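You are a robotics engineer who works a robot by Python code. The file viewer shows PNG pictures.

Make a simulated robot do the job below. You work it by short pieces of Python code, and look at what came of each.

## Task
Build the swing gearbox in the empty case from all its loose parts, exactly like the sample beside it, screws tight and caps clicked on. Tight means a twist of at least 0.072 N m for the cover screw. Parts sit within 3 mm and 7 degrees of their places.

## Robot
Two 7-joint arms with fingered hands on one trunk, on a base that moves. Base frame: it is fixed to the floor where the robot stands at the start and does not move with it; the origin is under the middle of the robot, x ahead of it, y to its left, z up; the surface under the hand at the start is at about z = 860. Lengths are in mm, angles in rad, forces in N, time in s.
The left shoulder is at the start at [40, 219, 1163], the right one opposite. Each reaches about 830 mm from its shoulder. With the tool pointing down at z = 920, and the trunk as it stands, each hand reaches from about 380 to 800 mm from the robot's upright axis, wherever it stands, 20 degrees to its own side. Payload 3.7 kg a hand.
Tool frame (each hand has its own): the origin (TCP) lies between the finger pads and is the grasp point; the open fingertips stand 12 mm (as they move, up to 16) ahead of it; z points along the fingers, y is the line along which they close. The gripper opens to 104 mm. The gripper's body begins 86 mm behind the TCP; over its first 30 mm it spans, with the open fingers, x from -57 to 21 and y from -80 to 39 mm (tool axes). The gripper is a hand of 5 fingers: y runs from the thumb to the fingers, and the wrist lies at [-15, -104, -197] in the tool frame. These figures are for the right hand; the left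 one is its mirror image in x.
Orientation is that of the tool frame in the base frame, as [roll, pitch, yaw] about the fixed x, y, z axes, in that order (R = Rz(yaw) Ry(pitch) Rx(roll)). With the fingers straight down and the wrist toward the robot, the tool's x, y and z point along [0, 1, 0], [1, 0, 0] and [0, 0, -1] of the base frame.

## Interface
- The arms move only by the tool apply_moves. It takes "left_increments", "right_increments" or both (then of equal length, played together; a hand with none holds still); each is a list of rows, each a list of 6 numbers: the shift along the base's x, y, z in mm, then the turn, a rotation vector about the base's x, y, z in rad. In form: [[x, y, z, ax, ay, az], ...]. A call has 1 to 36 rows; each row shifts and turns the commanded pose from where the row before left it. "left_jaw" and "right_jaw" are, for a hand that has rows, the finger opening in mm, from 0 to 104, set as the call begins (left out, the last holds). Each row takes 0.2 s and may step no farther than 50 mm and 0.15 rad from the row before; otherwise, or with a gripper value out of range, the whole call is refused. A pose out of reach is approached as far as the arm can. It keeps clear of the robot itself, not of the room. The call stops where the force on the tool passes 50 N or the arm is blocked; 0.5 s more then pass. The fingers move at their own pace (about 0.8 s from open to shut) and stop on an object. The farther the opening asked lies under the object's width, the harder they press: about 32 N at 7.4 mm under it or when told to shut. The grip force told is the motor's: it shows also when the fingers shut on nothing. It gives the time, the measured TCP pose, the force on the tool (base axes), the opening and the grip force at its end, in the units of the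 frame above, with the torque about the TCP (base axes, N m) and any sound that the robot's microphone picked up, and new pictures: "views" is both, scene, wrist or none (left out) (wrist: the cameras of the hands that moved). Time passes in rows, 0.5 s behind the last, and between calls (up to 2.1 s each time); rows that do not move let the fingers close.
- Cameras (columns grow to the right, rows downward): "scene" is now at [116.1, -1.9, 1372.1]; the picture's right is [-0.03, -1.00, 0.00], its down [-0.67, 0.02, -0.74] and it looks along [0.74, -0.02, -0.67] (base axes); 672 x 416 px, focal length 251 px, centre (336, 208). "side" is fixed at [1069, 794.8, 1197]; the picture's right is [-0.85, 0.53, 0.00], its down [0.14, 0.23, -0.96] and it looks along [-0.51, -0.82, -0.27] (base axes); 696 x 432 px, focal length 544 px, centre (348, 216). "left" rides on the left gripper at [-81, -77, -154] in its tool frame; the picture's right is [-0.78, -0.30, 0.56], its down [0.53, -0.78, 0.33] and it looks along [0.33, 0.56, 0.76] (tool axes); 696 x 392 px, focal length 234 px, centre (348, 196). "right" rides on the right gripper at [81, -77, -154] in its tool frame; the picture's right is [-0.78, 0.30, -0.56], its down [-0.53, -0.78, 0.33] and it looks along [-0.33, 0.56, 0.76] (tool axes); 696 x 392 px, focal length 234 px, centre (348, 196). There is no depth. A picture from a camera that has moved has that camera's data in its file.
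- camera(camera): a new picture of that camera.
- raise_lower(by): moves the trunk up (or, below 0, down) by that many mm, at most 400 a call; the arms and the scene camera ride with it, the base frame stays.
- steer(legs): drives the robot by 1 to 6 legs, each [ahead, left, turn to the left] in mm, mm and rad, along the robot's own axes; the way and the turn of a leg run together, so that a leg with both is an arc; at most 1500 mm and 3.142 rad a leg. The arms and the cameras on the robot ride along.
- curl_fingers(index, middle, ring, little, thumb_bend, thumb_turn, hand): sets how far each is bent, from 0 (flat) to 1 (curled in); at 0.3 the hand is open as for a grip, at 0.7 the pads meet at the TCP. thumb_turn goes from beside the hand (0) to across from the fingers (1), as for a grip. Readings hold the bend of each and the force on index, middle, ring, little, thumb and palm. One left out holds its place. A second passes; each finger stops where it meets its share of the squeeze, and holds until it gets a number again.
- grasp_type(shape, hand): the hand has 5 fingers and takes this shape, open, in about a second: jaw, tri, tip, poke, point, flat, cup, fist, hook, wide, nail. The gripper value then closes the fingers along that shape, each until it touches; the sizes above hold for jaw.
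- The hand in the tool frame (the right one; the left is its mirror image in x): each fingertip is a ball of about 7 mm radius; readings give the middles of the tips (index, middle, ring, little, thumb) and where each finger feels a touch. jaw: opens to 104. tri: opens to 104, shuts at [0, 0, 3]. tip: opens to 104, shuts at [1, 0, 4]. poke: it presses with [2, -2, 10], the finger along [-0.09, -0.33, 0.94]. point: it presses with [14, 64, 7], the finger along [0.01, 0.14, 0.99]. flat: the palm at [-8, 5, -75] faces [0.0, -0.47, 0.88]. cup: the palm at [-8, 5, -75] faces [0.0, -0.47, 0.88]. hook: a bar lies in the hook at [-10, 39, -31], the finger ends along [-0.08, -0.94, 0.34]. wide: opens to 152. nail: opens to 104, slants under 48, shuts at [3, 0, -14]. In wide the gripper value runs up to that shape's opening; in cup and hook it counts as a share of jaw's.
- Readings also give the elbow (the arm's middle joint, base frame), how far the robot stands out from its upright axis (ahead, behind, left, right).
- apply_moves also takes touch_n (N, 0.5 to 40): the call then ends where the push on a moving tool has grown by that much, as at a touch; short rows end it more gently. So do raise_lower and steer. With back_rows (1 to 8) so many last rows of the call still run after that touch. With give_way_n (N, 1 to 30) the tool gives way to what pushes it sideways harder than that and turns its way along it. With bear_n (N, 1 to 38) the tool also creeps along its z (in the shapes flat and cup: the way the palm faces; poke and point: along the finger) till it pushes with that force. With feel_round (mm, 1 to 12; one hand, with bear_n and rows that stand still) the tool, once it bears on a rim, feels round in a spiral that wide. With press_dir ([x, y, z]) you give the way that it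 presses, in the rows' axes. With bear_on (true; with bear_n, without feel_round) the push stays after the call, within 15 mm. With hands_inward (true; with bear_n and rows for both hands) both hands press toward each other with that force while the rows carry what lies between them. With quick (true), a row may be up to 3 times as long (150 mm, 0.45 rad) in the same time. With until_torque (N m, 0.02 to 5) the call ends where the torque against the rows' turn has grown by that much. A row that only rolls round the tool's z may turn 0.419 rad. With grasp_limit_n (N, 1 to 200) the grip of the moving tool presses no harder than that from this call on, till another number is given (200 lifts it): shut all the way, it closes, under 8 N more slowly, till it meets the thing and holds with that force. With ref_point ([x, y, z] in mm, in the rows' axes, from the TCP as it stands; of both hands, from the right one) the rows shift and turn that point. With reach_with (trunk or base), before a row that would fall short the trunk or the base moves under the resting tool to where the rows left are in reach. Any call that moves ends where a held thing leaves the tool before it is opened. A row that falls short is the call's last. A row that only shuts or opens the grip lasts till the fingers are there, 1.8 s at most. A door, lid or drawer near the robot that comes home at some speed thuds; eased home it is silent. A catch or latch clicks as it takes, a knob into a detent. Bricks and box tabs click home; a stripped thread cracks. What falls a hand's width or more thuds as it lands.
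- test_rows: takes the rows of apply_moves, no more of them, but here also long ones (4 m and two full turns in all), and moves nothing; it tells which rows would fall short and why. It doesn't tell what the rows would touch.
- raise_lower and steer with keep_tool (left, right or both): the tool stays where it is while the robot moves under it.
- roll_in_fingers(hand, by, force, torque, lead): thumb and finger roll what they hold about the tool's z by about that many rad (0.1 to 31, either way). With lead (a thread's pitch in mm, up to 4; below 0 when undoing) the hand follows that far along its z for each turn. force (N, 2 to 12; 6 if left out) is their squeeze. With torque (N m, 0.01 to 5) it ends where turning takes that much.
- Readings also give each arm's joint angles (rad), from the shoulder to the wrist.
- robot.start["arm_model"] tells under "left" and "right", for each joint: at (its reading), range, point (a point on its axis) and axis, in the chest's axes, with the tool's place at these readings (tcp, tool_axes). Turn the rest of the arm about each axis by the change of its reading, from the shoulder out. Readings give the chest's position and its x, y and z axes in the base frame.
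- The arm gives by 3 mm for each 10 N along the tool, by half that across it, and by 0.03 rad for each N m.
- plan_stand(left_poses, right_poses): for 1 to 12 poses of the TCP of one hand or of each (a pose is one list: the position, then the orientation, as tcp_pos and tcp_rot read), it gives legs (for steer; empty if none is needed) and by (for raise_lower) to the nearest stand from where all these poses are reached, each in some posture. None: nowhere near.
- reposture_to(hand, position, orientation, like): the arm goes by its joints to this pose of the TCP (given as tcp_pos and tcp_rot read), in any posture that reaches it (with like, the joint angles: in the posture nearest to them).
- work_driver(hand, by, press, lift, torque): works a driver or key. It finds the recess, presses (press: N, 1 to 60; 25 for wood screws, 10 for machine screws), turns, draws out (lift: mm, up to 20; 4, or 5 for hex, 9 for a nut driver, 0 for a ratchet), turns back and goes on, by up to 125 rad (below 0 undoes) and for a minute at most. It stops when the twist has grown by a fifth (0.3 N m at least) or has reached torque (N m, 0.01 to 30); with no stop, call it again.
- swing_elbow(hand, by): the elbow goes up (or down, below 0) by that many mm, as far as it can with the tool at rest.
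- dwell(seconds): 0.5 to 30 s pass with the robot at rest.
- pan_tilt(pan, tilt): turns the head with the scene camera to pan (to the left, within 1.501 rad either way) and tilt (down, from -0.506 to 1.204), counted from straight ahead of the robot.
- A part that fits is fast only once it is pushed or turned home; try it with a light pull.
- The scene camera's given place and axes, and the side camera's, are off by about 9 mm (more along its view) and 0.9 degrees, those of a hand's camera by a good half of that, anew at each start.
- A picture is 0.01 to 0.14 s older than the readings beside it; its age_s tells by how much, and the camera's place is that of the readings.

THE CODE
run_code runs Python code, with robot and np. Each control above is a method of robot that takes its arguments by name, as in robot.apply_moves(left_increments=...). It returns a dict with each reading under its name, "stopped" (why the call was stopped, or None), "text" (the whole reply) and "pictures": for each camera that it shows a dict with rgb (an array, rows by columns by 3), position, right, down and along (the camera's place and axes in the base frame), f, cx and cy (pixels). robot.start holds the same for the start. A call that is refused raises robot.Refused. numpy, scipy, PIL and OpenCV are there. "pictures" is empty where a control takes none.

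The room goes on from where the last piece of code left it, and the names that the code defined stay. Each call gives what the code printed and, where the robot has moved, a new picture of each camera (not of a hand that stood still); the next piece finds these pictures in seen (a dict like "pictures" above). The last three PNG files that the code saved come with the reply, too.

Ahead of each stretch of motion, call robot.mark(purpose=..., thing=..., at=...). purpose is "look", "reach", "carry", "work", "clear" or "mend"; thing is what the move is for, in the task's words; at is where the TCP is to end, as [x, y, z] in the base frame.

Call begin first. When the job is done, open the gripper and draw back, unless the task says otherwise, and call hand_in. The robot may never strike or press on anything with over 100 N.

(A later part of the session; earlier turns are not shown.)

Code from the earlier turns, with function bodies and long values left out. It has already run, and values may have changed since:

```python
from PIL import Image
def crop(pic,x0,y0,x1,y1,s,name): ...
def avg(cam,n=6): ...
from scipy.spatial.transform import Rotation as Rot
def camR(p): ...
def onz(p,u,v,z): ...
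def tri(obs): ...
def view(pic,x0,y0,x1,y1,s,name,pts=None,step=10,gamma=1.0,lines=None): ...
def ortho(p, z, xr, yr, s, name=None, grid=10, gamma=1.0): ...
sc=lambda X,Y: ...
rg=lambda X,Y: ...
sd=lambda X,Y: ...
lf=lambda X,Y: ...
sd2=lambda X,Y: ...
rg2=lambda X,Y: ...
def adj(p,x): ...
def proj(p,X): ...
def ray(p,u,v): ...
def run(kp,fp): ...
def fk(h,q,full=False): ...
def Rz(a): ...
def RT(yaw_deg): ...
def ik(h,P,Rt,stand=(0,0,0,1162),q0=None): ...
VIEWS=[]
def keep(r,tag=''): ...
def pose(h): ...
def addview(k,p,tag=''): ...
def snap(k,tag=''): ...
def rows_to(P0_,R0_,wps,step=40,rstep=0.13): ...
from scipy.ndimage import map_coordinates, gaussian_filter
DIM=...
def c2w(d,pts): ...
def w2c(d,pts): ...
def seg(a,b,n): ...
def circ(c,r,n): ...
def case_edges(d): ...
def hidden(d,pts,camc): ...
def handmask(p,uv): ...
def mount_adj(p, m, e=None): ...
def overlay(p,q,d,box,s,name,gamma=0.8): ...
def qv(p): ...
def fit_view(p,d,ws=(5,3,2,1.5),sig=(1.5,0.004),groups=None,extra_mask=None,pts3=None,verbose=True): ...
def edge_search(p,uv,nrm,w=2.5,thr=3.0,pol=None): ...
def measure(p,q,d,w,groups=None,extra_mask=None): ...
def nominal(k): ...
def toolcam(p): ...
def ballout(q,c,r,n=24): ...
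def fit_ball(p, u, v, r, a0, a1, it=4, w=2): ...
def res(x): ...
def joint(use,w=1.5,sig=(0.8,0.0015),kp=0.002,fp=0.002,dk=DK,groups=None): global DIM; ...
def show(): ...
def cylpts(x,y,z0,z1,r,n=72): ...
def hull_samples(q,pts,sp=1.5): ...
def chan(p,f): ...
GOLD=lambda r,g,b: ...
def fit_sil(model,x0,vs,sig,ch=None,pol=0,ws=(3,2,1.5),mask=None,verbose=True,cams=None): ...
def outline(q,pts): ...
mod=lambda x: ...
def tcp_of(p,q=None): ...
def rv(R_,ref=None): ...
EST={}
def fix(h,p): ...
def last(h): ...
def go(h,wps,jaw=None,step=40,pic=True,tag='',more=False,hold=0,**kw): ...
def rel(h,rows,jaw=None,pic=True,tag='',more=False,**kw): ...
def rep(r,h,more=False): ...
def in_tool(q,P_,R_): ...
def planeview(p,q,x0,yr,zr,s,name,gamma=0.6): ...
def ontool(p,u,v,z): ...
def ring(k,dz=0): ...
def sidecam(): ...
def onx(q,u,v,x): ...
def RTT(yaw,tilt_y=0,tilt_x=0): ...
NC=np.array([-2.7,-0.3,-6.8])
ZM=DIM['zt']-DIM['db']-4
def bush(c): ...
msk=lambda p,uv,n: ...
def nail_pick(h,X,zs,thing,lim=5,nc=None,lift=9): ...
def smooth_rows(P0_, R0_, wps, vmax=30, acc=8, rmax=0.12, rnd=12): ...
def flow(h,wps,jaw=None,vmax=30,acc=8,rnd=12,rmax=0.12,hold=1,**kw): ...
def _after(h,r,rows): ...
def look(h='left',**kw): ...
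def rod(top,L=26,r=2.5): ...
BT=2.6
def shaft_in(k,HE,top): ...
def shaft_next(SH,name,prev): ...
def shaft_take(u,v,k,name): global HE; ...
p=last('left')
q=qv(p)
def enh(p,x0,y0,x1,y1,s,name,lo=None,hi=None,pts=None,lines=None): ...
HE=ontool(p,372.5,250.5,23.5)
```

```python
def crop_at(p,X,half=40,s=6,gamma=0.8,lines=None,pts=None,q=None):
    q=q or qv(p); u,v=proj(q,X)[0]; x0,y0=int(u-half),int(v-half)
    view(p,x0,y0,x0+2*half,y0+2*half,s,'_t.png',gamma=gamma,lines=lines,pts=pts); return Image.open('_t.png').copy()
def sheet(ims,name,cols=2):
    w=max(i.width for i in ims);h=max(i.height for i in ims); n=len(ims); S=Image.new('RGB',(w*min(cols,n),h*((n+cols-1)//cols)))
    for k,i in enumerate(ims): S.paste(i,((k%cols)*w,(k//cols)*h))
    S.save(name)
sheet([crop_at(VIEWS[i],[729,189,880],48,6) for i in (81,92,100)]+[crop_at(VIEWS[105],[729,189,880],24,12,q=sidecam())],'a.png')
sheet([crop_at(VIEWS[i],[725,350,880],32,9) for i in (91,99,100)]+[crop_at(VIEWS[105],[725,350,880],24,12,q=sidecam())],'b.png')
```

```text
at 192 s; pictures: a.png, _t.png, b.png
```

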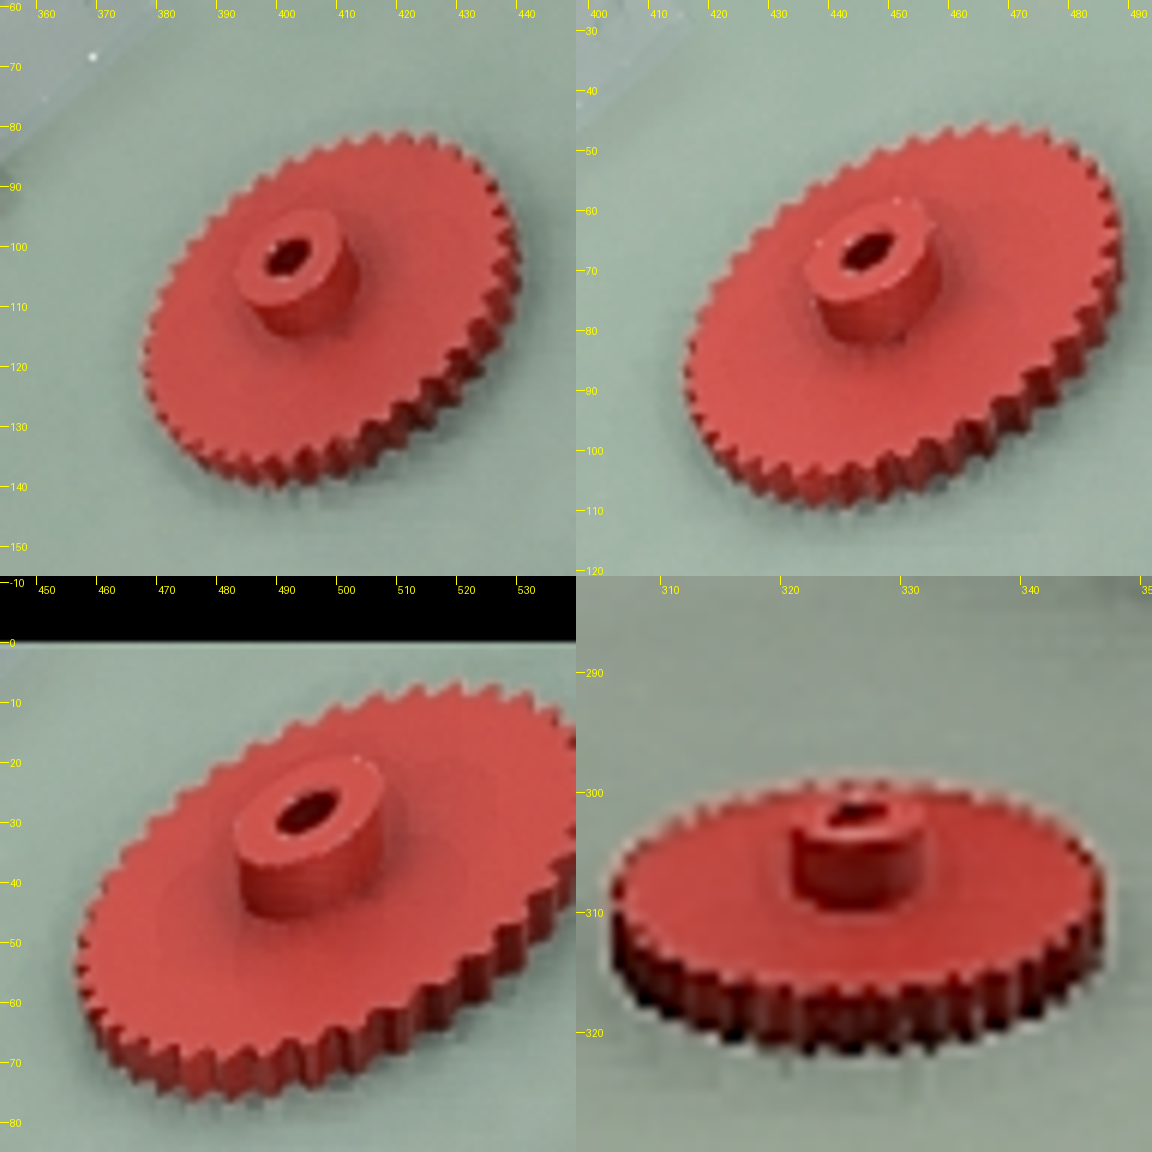

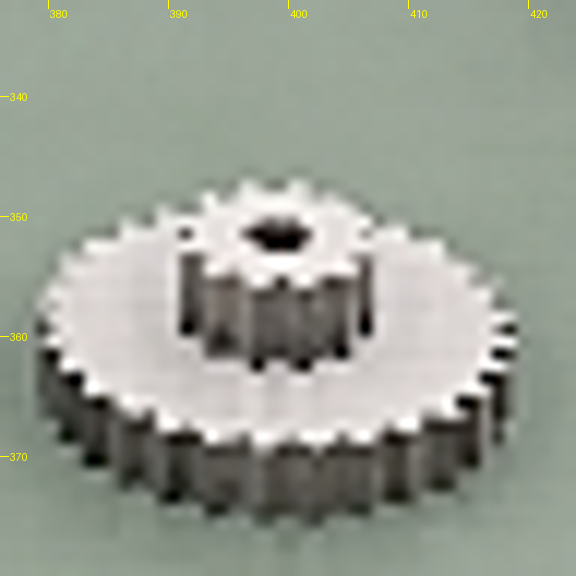

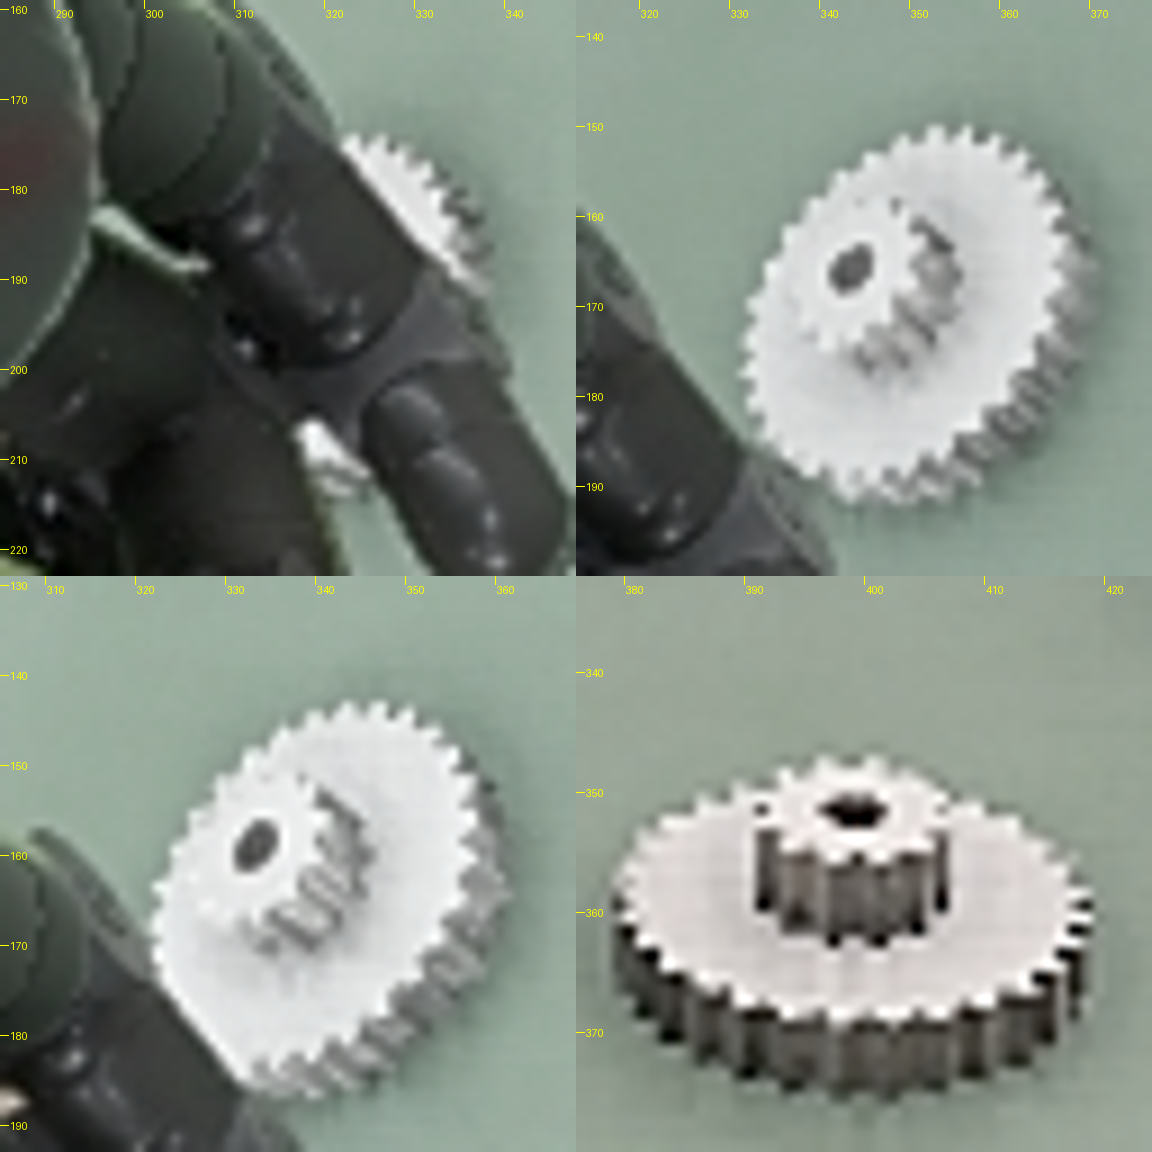

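```python
V=VIEWS
def sheetpix(p,X,half,s,px,py,q=None):
    q=q or qv(p); u,v=proj(q,X)[0]; return int(u-half)+px/s,int(v-half)+py/s
o=[(qv(V[81]),*sheetpix(V[81],[729,189,880],48,6,288,257)),(qv(V[92]),*sheetpix(V[92],[729,189,880],48,6,868-576,251)),(qv(V[100]),*sheetpix(V[100],[729,189,880],48,6,308,812-576)),(sidecam(),*sheetpix(V[105],[729,189,880],24,12,858-576,814-576,sidecam()))]
RG,e=tri(o); print(RG,e)
o=[(qv(V[99]),*sheetpix(V[99],[725,350,880],32,9,851-576,269)),(qv(V[100]),*sheetpix(V[100],[725,350,880],32,9,256,846-576)),(sidecam(),*sheetpix(V[105],[725,350,880],24,12,853-576,811-576,sidecam()))]
WG,e=tri(o); print(WG,e)
RED=lambda r,g,b:r-g
x=fit_sil(lambda x:cylpts(x[0],x[1],ZM,ZM+x[3],x[2]),[RG[0],RG[1],28,8],[V[81],V[92],V[91],V[99],V[105]],[3,3,3,3],ch=RED,pol=-1,cams=[qv(V[81]),qv(V[92]),qv(V[91]),qv(V[99]),sidecam()])
x=fit_sil(lambda x:cylpts(x[0],x[1],ZM,ZM+x[3],x[2]),[RG[0],RG[1],28,8],[V[81],V[92],V[91],V[99],V[105]],[3,3,3,3],ch=RED,pol=1,cams=[qv(V[81]),qv(V[92]),qv(V[91]),qv(V[99]),sidecam()])
print(ring(3),ring(2),ring(1))
for yaw in (-30,0,30,45,60,90,98):
    print(yaw,[np.round(ik('left',P,RT(yaw))[1],1) if True else 0 for P in ([730,190,875],[606,-12,900],[725,350,875],[596,60,900])])
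```

```text
[728.69 186.85 885.71] [[0.1, -0.3], [0.4, -0.4], [-0.5, -0.1], [0.3, 0.2]]
[725.39 349.13 885.96] [[-0.4, -0.5], [0.6, -0.7], [1.0, 0.4]]
[728.07 187.11  28.09   6.49] n 600 med px 0.26
[729.14 187.96  26.81   5.38] n 7 med px 0.08
[606.52 -11.67 879.91] [601.34  25.01 879.91] [596.43  59.72 879.91]
-30 [array([ 1.3,  0.1, -0.7,  0.2,  1. , -0.9, -0.6]), array([ 1.2,  0.2, -1.1,  1.3,  0.8, -1.2,  0.4]), array([ 1.3,  0.3, -0.3,  0.2,  0.9, -1. , -0.9]), array([ 1.1,  0.4, -1. ,  1.4,  0.9, -1.2,  0.3])]
0 [array([ 1.3,  0.2, -1. ,  0.6,  0.8, -1. ,  0.3]), array([ 1.2,  0.1, -1.1,  1.3,  0.5, -1.4,  1. ]), array([ 1.3,  0.4, -0.9,  0.3,  1. , -0.9, -0.1]), array([ 1.1,  0.3, -1.1,  1.5,  0.5, -1.4,  0.9])]
30 [array([ 1.3,  0.1, -1.1,  0.4,  0.6, -1.1,  1. ]), array([ 1.3, -0. , -1.3,  1.1,  0.5, -1.6,  1.5]), array([ 1.3,  0.3, -1. ,  0.4,  0.7, -1. ,  0.7]), array([ 1.2,  0.2, -1.2,  1.3,  0.5, -1.7,  1.5])]
45 [array([ 1.4, -0.1, -1.1,  0.2,  0.5, -1.2,  1.2]), array([ 1.3, -0.1, -1.3,  0.9,  0.5, -1.7,  1.7]), array([ 1.4,  0.2, -1.1,  0.2,  0.6, -1. ,  0.9]), array([ 1.2,  0.1, -1.1,  1.2,  0.4, -1.8,  1.6])]
60 [array([ 1.4, -0.1, -1. ,  0.2,  0.3, -1.3,  1.4]), array([ 1.4, -0.3, -1.3,  0.6,  0.5, -1.8,  1.8]), array([ 1.4,  0.2, -1. ,  0.2,  0.4, -1.2,  1.2]), array([ 1.2, -0. , -1.2,  1. ,  0.4, -1.9,  1.8])]
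90 [array([ 1.4, -0.1, -0.9,  0.2,  0.2, -1.5,  1.8]), array([ 1.5, -0.4, -1.6,  0.4,  1. , -1.8,  2.2]), array([ 1.4,  0.1, -0.9,  0.2,  0.2, -1.4,  1.7]), array([ 1.4, -0.3, -1.2,  0.4,  0.6, -1.9,  2.1])]
98 [array([ 1.4, -0.1, -0.8,  0.2,  0.2, -1.6,  2. ]), array([ 1.5, -0.4, -1.6,  0.4,  1.1, -1.9,  2.4]), array([ 1.4,  0.1, -0.8,  0.2,  0.2, -1.5,  1.8]), array([ 1.4, -0.4, -1.2,  0.2,  0.6, -1.9,  2.2])]
at 192 s; pictures: none, as the robot has not moved
```

```python
P_,R_=EST['left']
robot.mark(purpose='clear',thing='third shaft',at=(P_+[0,0,25]).round().tolist())
r=rel('left',[[0,0,0],[0,0,0],[0,0,3],[0,0,9],[0,0,14]],jaw=26,grasp_limit_n=20,tag='shaft released')
p=look(); PS=p
RG=np.array([728.4,187.0,885.7]); Rg=RT(0); tg=np.r_[RG[:2],877.2]-Rg@NC
robot.mark(purpose='reach',thing='red gear',at=tg.round().tolist())
r=flow('left',[(tg+[-30,-25,48],Rg),(tg+[0,0,20],None)],vmax=40,acc=12,tag='nail over red')
p=look(); q=qv(p)
view(p,310,190,420,300,9,'b.png',gamma=0.7,lines=[proj(q,circ(RG,7.25,40)[0]),proj(q,circ(RG,2.8,40)[0])])
q=qv(PS); view(PS,330,160,470,280,8,'a.png',gamma=0.7,lines=[outline(q,rod(ring(k,BT+33),33)) for k in (1,2,3)])
```

```text
left t 194.4 stop None tcp [598.4  62.4 922.7] rot [0.34 0.15 0.24] F [-0.1, -0.4, 0.6] M [0.04, 0.01, 0.01] gap 25.9 grip 0.1 ff [0.0, 0.1, 0.1, 0.0, 0.1, 0.1] tips [-1.7, 20.1, -12.7] [-2.3, -21.4, -14.5]
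   est [598.3   61.93 923.33] [0.34 0.22 0.26] cmd [598.22  61.43 923.81]
view 106 left n 228 med 0.16 e [-0.38 -0.46  0.  ] [-0.14 -0.51 -1.46]
fix left [598.1   61.54 923.35] [0.36 0.2  0.25]
rows 9
left t 196.5 stop None tcp [728.8 191.2 888.7] rot [-0.23 -0.03  0.24] F [-0.2, 0.6, 0.1] M [0.0, -0.01, -0.03] gap 25.9 grip 0.2 ff [0.0, 0.0, 0.0, 0.0, 0.0, 0.0] tips [-1.7, 20.1, -12.7] [-2.3, -21.4, -14.5]
   est [728.67 189.95 889.94] [-0.14 -0.03  0.12] cmd [728.7 189.7 890.4]
view 107 left n 15 med 0.15 e [ 1.07 -0.11 -0.19] [ 0.07 -0.52  1.  ]
fix left [729.57 189.   890.42] [-0.24 -0.11  0.2 ]
at 197 s; pictures: scene, left, side, b.png, a.png
```

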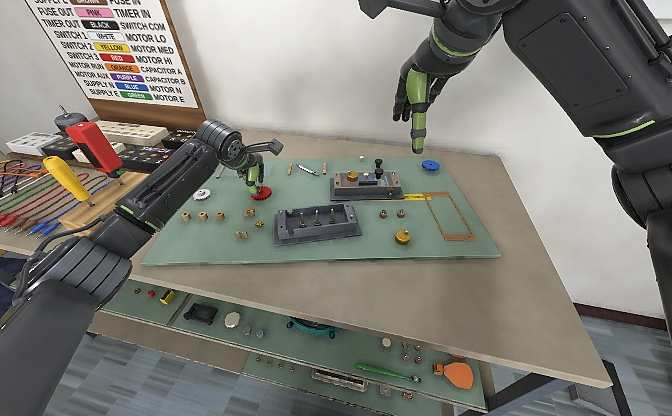

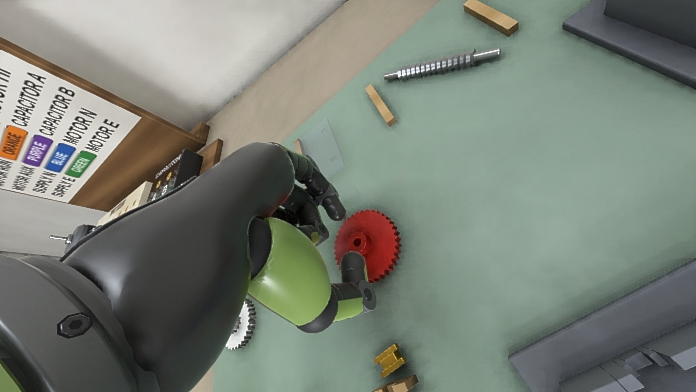

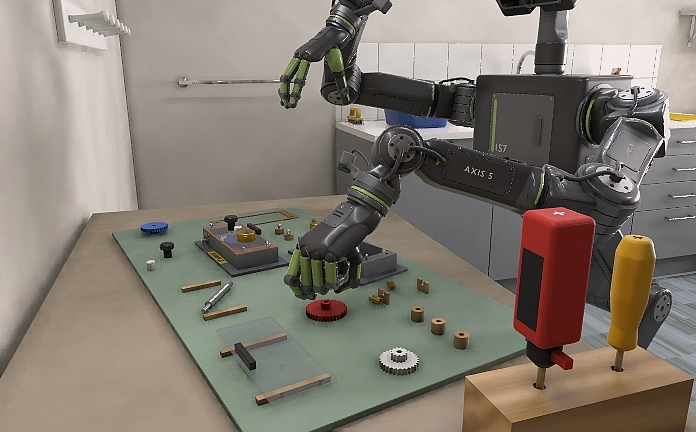

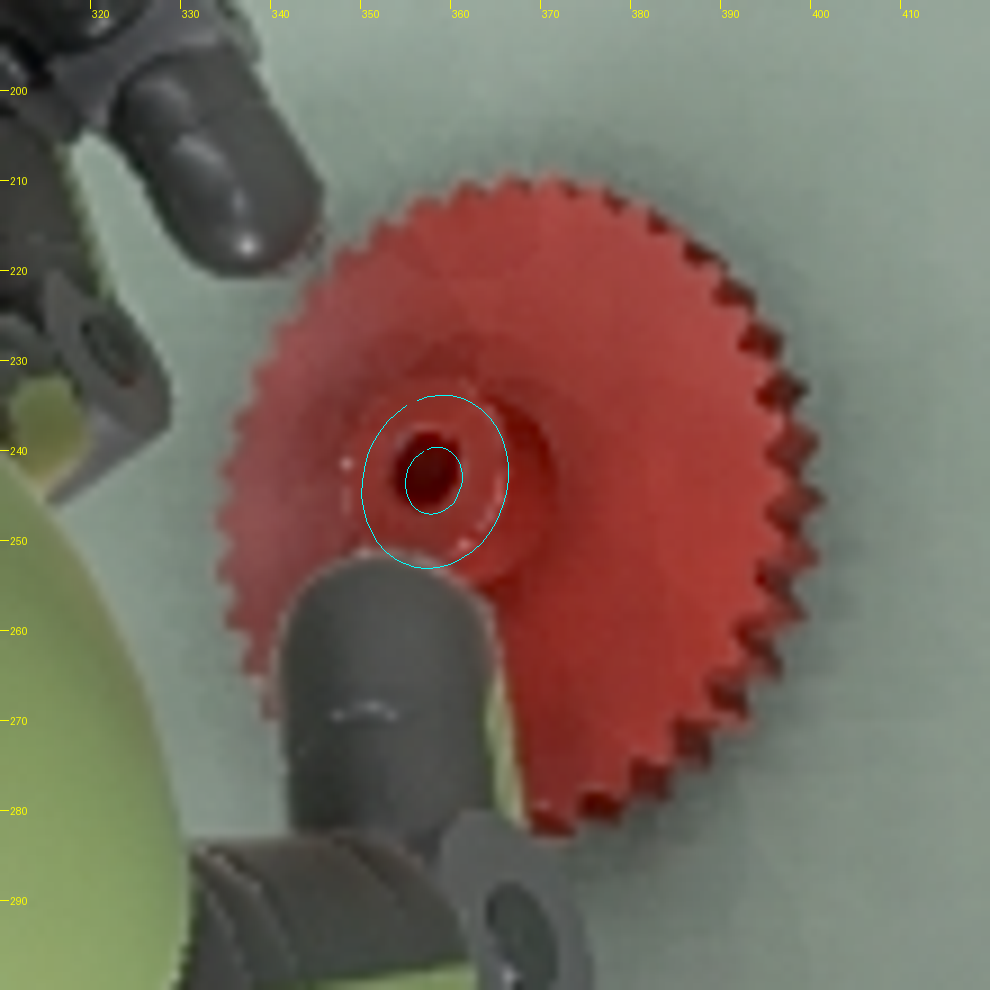

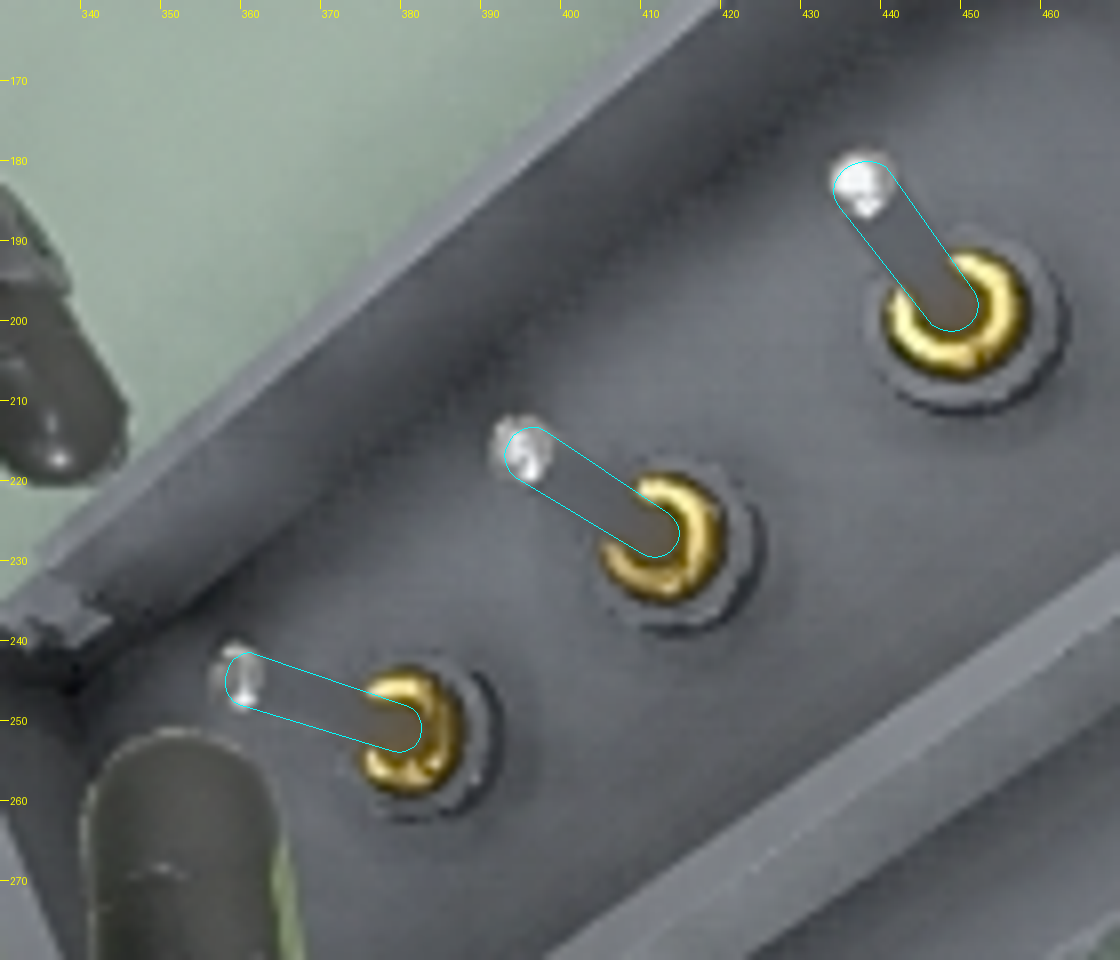

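```python
X=onz(qv(last('left')),357.4,242.3,885.7); print(X)
nail_pick('left',X,877.2,'red gear',lim=6,lift=12)
view(snap('side'),290,260,365,330,12,'c.png',gamma=0.8)
```

```text
[729.51 187.31 885.7 ]
d [  0.24   0.98 -20.03]
left t 198.7 stop stopped in row 6 (left hand): the force on the tool changed by as much as was asked; the commanded pose now lies on the row's line, as far along as the tool got tcp [728.5 193.4 869.2] rot [-0.11 -0.09 -0.33] F [0.5, 0.3, 1.1] M [0.03, -0.06, -0.03] gap 26.6 grip 0.2 ff [0.8, 0.0, 0.0, 0.1, 0.0, 0.0] tips [-2.3, 19.4, -13.5] [-2.3, -21.4, -14.5]
  extra {'left_touch': [[-6.6, 15.4, -6.9], None, None, None, None], 'stopped in row 6 (left hand)': "the force on the tool changed by as much as was asked; the commanded pose now lies on the row's line, as far along as the tool got"}
   est [728.71 192.32 870.  ] [-0.15 -0.07 -0.31] cmd [729.81 189.98 866.39]
left t 201.0 stop None tcp [729.7 191.9 870. ] rot [-0.12 -0.21 -0.33] F [-1.2, 0.1, 4.1] M [-0.04, -0.03, 0.0] gap 11.1 grip 6.3 ff [8.7, 0.1, 0.0, 0.0, 6.4, 0.0] tips [-4.6, 8.8, -15.0] [-2.5, -17.3, -14.8]
  extra {'left_mean force': [-0.41, 0.4, 3.06], 'left_touch': [[-6.0, 7.6, -10.7], None, None, None, [-4.8, -11.0, -12.6]], 'right_mean force': [-0.05, -0.11, -0.18]}
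   est [729.32 191.9  870.21] [-0.13 -0.13 -0.31] cmd [728.71 192.32 870.  ]
left t 201.9 stop None tcp [729.  192.4 880.9] rot [-0.11 -0.09 -0.33] F [0.1, -1.0, 0.1] M [0.01, -0.02, -0.03] gap 12.7 grip 3.1 ff [2.4, 0.0, 0.0, 0.0, 2.3, 0.0] tips [-4.6, 8.8, -15.0] [-1.3, -19.0, -14.7]
  extra {'left_touch': [[-4.8, 3.6, -14.4], None, None, None, [-4.9, -13.1, -14.5]]}
   est [729.41 192.07 881.55] [-0.13 -0.09 -0.29] cmd [729.32 191.9  882.21]
at 202 s; pictures: scene, left, side, a.png, b.png, c.png
```

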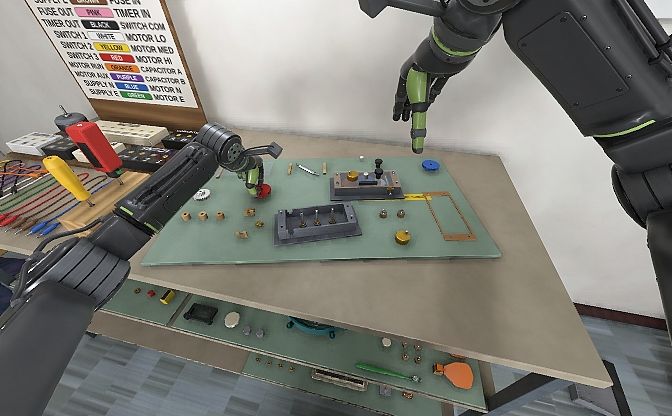

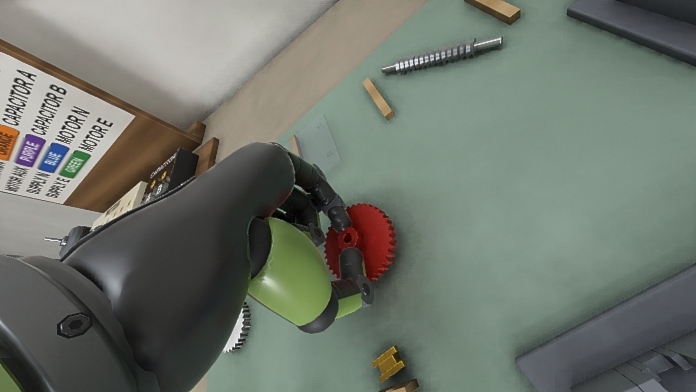

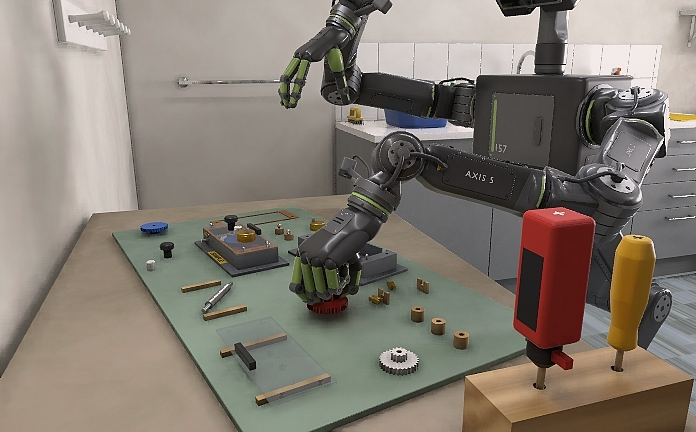

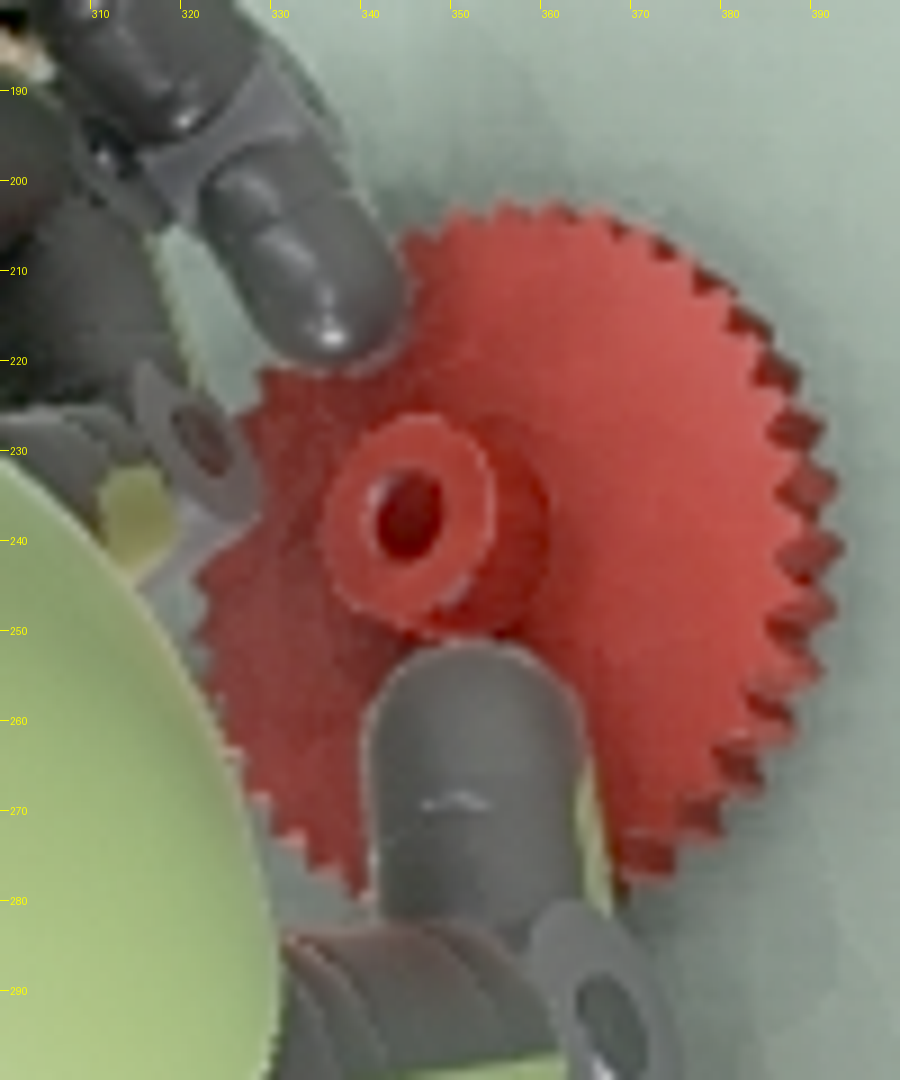

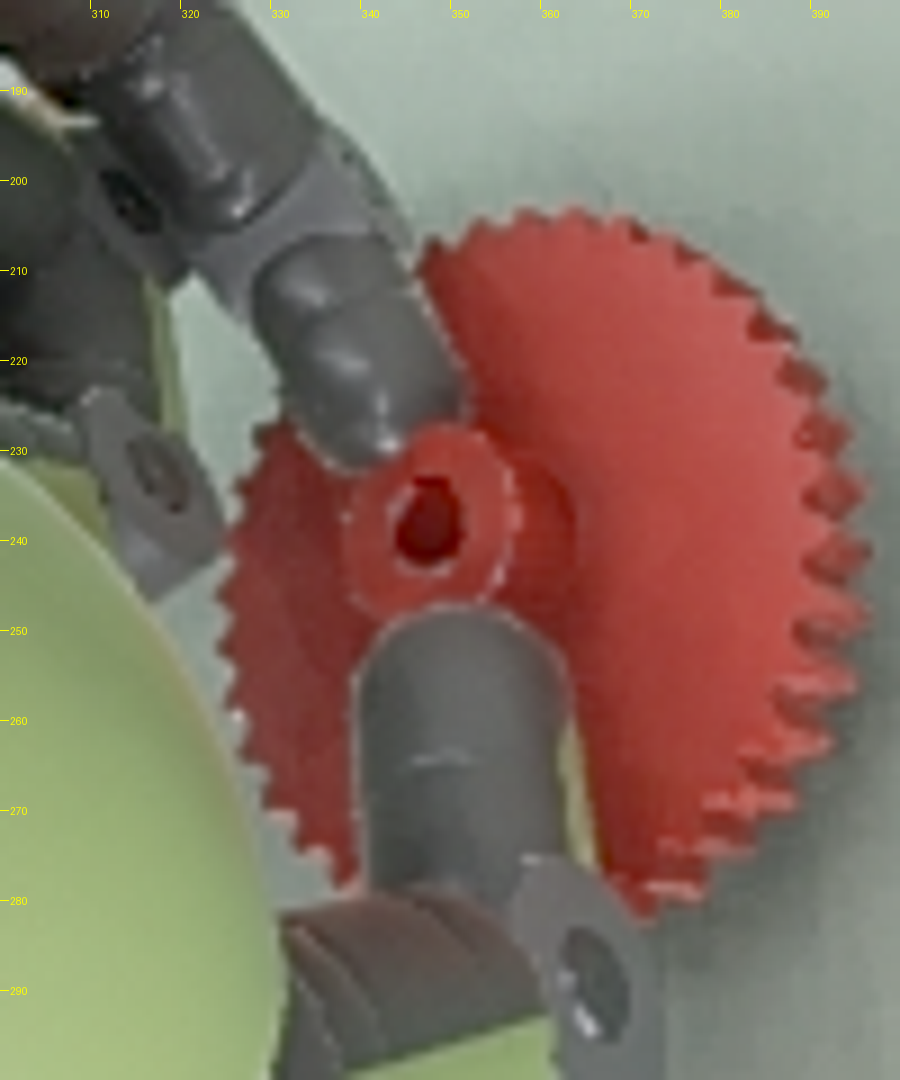

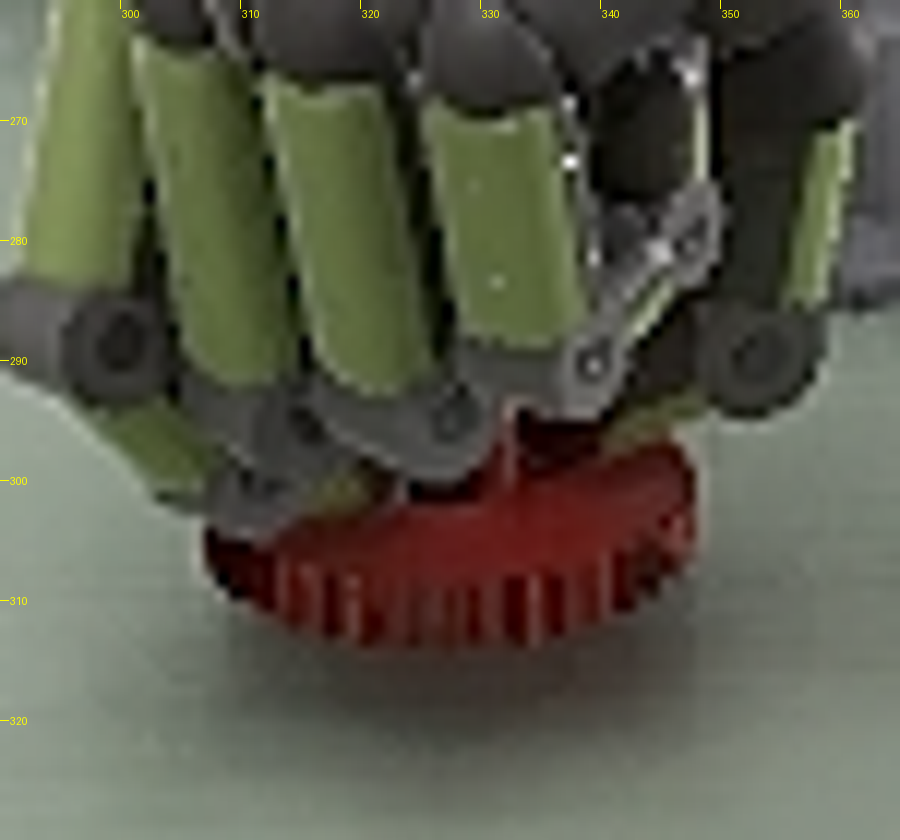

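```python
def tilted(x,pts): return Rot.from_rotvec([x[3],x[4],0]).apply(pts)+x[:3]
def bgmask(test):
    def m(p,uv,n):
        im=np.asarray(p['rgb'],float); o=uv+n*4.0; c=np.stack([map_coordinates(im[...,k],[o[:,1]-.5,o[:,0]-.5],order=1,mode='nearest') for k in range(3)],-1)
        return ~test(c[:,0],c[:,1],c[:,2])
    return m
MATC=lambda r,g,b:(g>r+3)&(b>0.75*g)&(g>70)
p=last('left'); ps=VIEWS[-1]; print(ps['cam']); fit_view(p,DIM,sig=(0.8,0.0015)); q=qv(p)
disc=cylpts(0,0,-6.7,0,28.2)
x=fit_sil(lambda x:tilted(x,disc),[726,188,888.5,0,0.08],[p,ps],[3,3,3,.3,.3],ch=RED,pol=-1,cams=[q,sidecam()],mask=bgmask(MATC),ws=(4,3,2,1.5))
print(np.degrees(x[3:]))
view(p,300,180,400,300,9,'a.png',gamma=0.6,lines=[outline(q,tilted(x,disc)),proj(q,tilted(x,circ([0,0,8.3],7.25,40)[0])),proj(q,tilted(x,circ([0,0,8.3],3,40)[0])),proj(q,tilted(x,circ([0,0,0],7.25,40)[0]))])
view(ps,290,260,365,330,12,'c.png',gamma=0.8,lines=[outline(sidecam(),tilted(x,disc))])
print(tcp_of(p)[0])
```

```text
side
view 110 left n 12 med 0.06 e [-0.33 -0.51 -0.01] [-0.29  0.17 -0.04]
[726.66 186.15 886.83  -0.01   0.05] n 91 med px 0.32
[-0.3   2.63]
[729.6  191.4  881.28]
at 202 s; pictures: a.png, c.png
```

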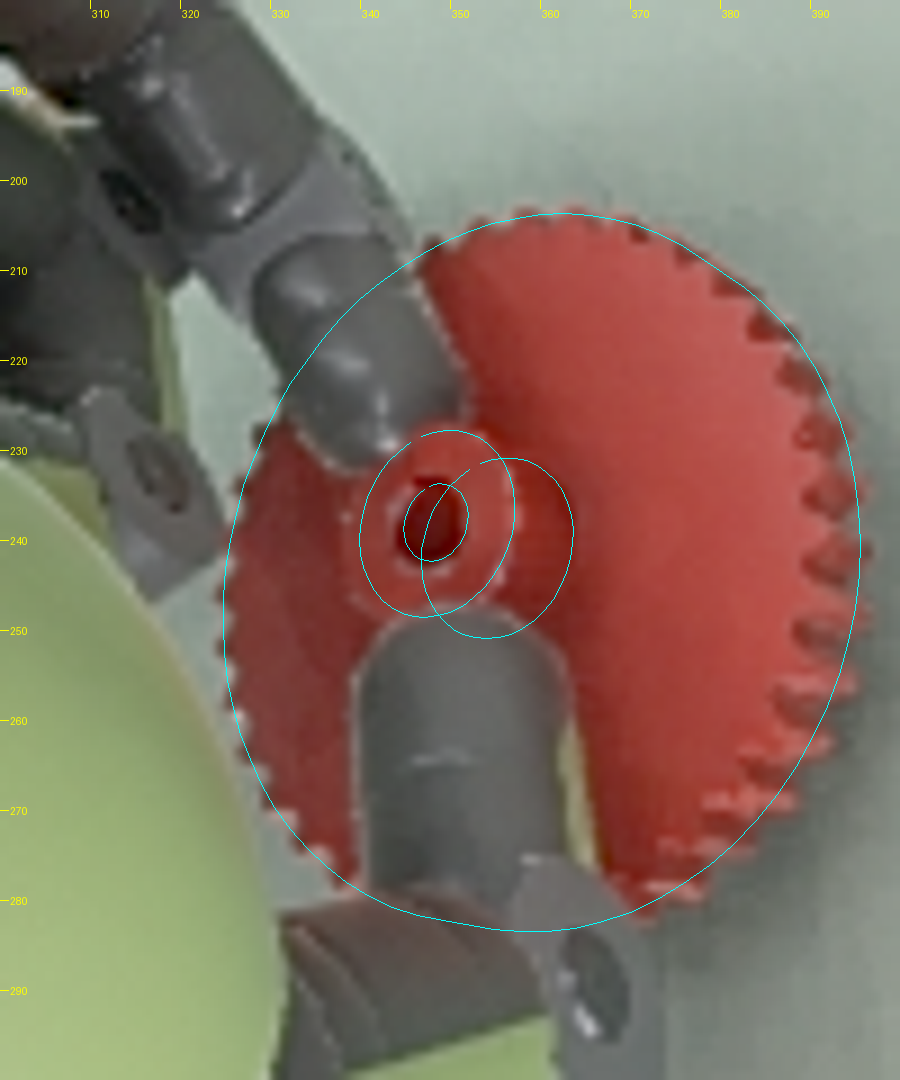

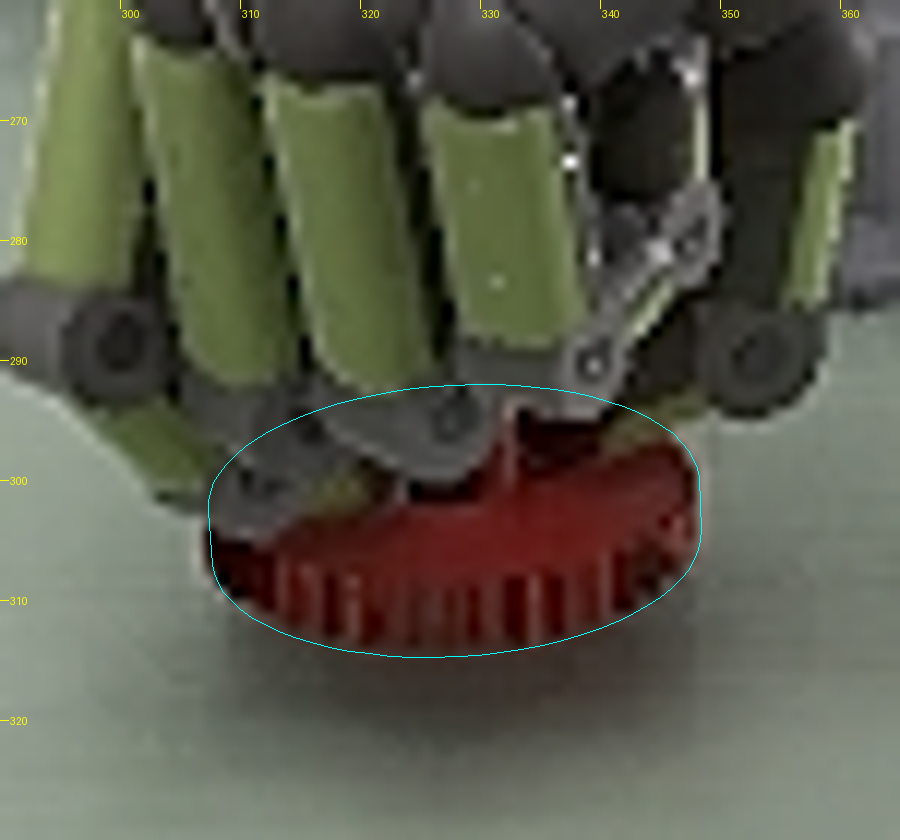

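```python
P_,R_=tcp_of(p); EST['left']=(P_,R_)
GB=R_.T@(tilted(x,np.array([[0,0,-6.7]]))[0]-P_); GA=R_.T@Rot.from_rotvec([x[3],x[4],0]).apply([0,0,1]); print(GB,GA)
def level(R0,axis_tool):
    a=R0@axis_tool; c=np.cross(a,[0,0,1.]); s=np.linalg.norm(c)
    return Rot.from_rotvec(c/max(s,1e-9)*np.arcsin(s)).as_matrix()@R0
Rg=level(RT(0),GA); ST3=ring(3,BT+33.6); tg=ST3-Rg@GB
robot.mark(purpose='carry',thing='red gear',at=(tg-[0,0,24]).round().tolist())
r=flow('left',[(P_+[-6,-10,48],None),(tg+[0,0,16],Rg),(tg+[0,0,5],None)],vmax=24,acc=6,tag='red over shaft')
def discmask(c,r):
    def m(p,q,uv): pass
    return m
p=last('left'); ps=snap('side')
view(p,300,180,420,300,8,'a.png',gamma=0.6); view(ps,295,195,375,265,12,'c.png',gamma=0.8)
```

```text
[-5.3  -3.23  1.16] [ 0.    0.05 -1.  ]
rows 16
left t 204.4 stop stopped in row 11 (left hand): the held thing left the tool; the commanded pose is now the measured one tcp [658.3  73.9 933.6] rot [-0.17 -1.47 -0.04] F [0.1, 0.3, 0.4] M [0.03, 0.01, -0.02] gap 1.3 grip 0.0 ff [0.0, 0.0, 0.0, 0.1, 0.0, 0.0] tips [-3.3, 4.9, -13.1] [-2.9, -11.5, -14.3]
  extra {'stopped in row 11 (left hand)': 'the held thing left the tool; the commanded pose is now the measured one'}
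   est [658.16  73.27 932.68] [-0.24 -1.42 -0.08] cmd [609.69  -6.37 922.43]
at 204 s; pictures: scene, left, side, a.png, c.png
```

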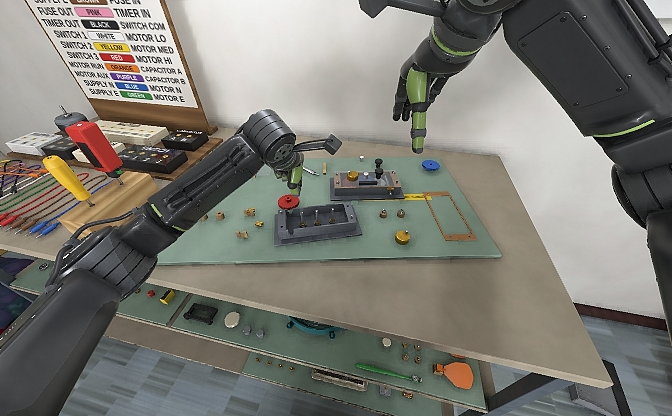

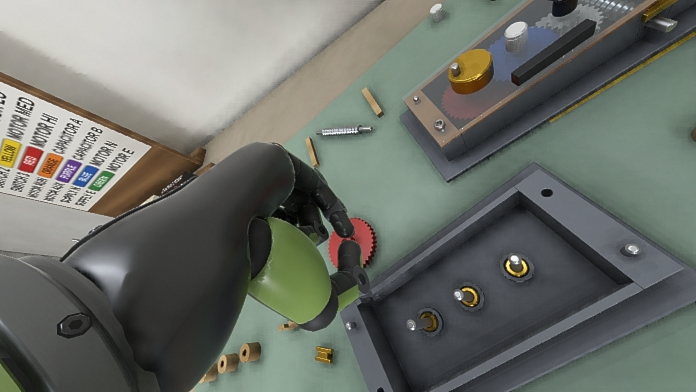

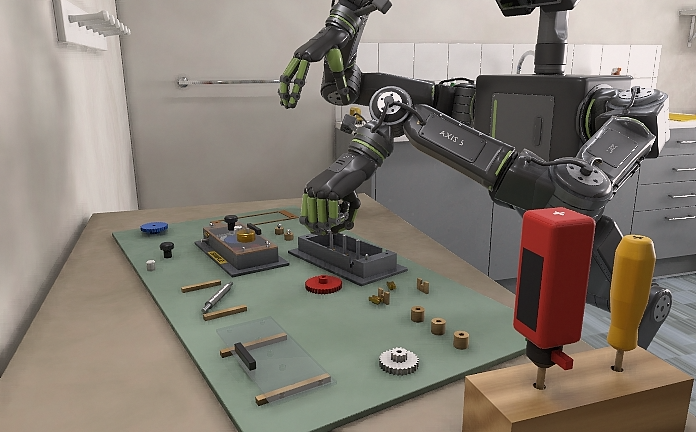

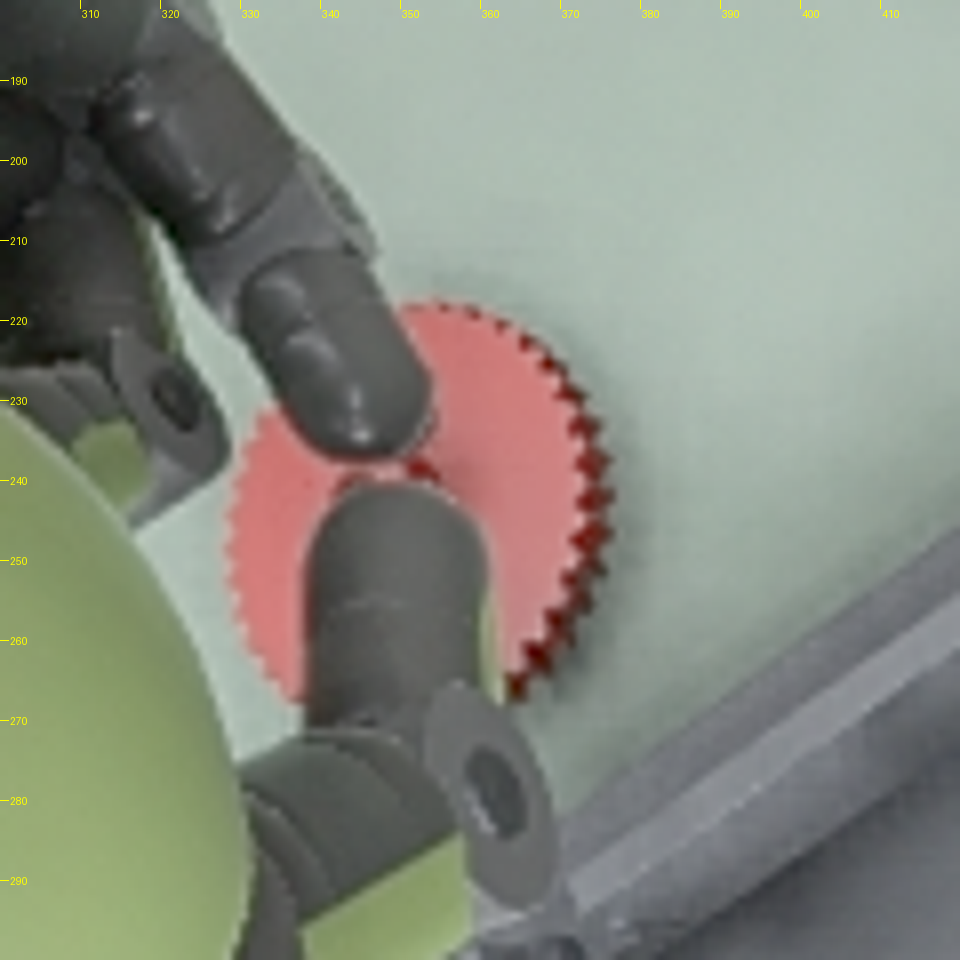

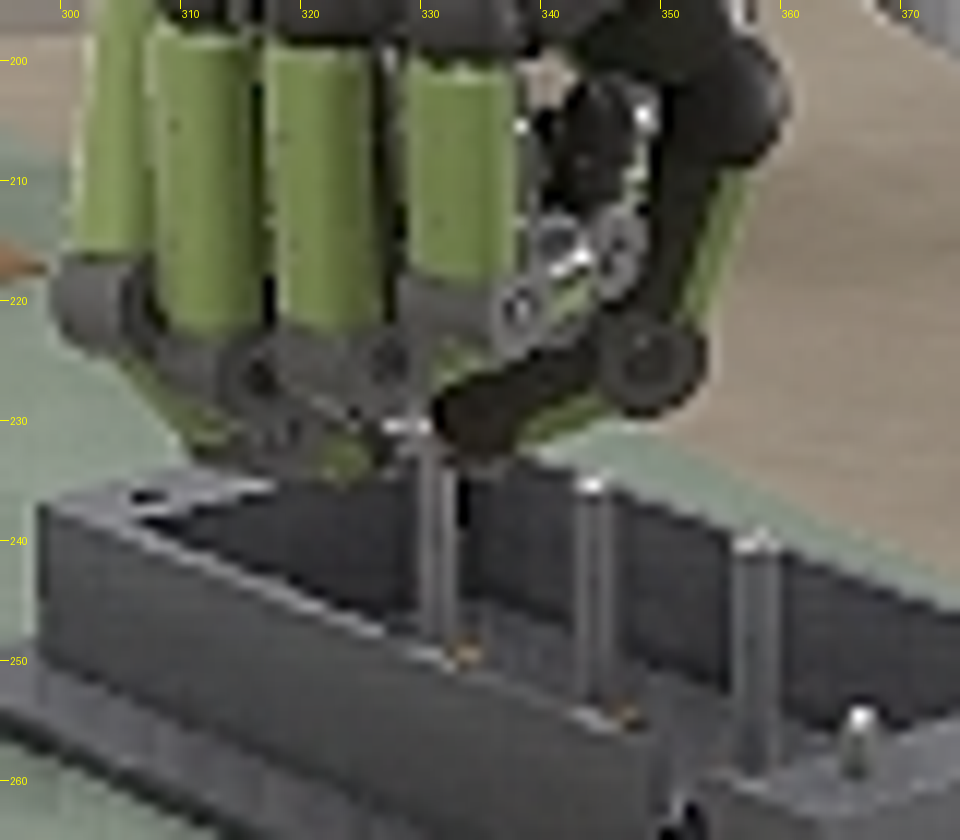

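```python
for v in VIEWS[-8:]: print(v['id'],v['cam'],v['tag'])
ims=[]
for i in (108,109,110):
    view(VIEWS[i],320,205,380,275,10,'_t.png',gamma=0.6,step=5); ims.append(Image.open('_t.png').copy())
sheet(ims,'a.png',3)
p=VIEWS[112]; print(p['tag']); fit_view(p,DIM,sig=(0.8,0.0015)); fix('left',p)
x=fit_sil(lambda x:cylpts(x[0],x[1],ZM,ZM+6.6,28.1),[*onz(qv(p),350,244,877)[:2]],[p,VIEWS[113]],[5,5],ch=RED,pol=-1,cams=[qv(p),sidecam()],mask=bgmask(MATC),ws=(5,3,2,1.5))
view(VIEWS[113],295,265,355,305,14,'b.png',gamma=0.8,lines=[outline(sidecam(),cylpts(x[0],x[1],ZM,ZM+6.6,28.1)),outline(sidecam(),cylpts(x[0],x[1],ZM+6.6,885.7,7.5))])
print(w2c(DIM,np.r_[x,875]))
```

```text
106 left shaft released
107 left nail over red
108 left nail down
109 left nail shut
110 left nail lift
111 side 
112 left red over shaft
113 side 
red over shaft
view 112 left n 246 med 0.16 e [ 0.38 -0.64  1.12] [ 1.36  0.7  -0.17]
fix left [658.31  72.19 932.93] [-0.23 -1.32 -0.12]
[687.24 104.76] n 117 med px 0.29
[[ 96.22  64.92 -25.99]]
at 204 s; pictures: _t.png, a.png, b.png
```

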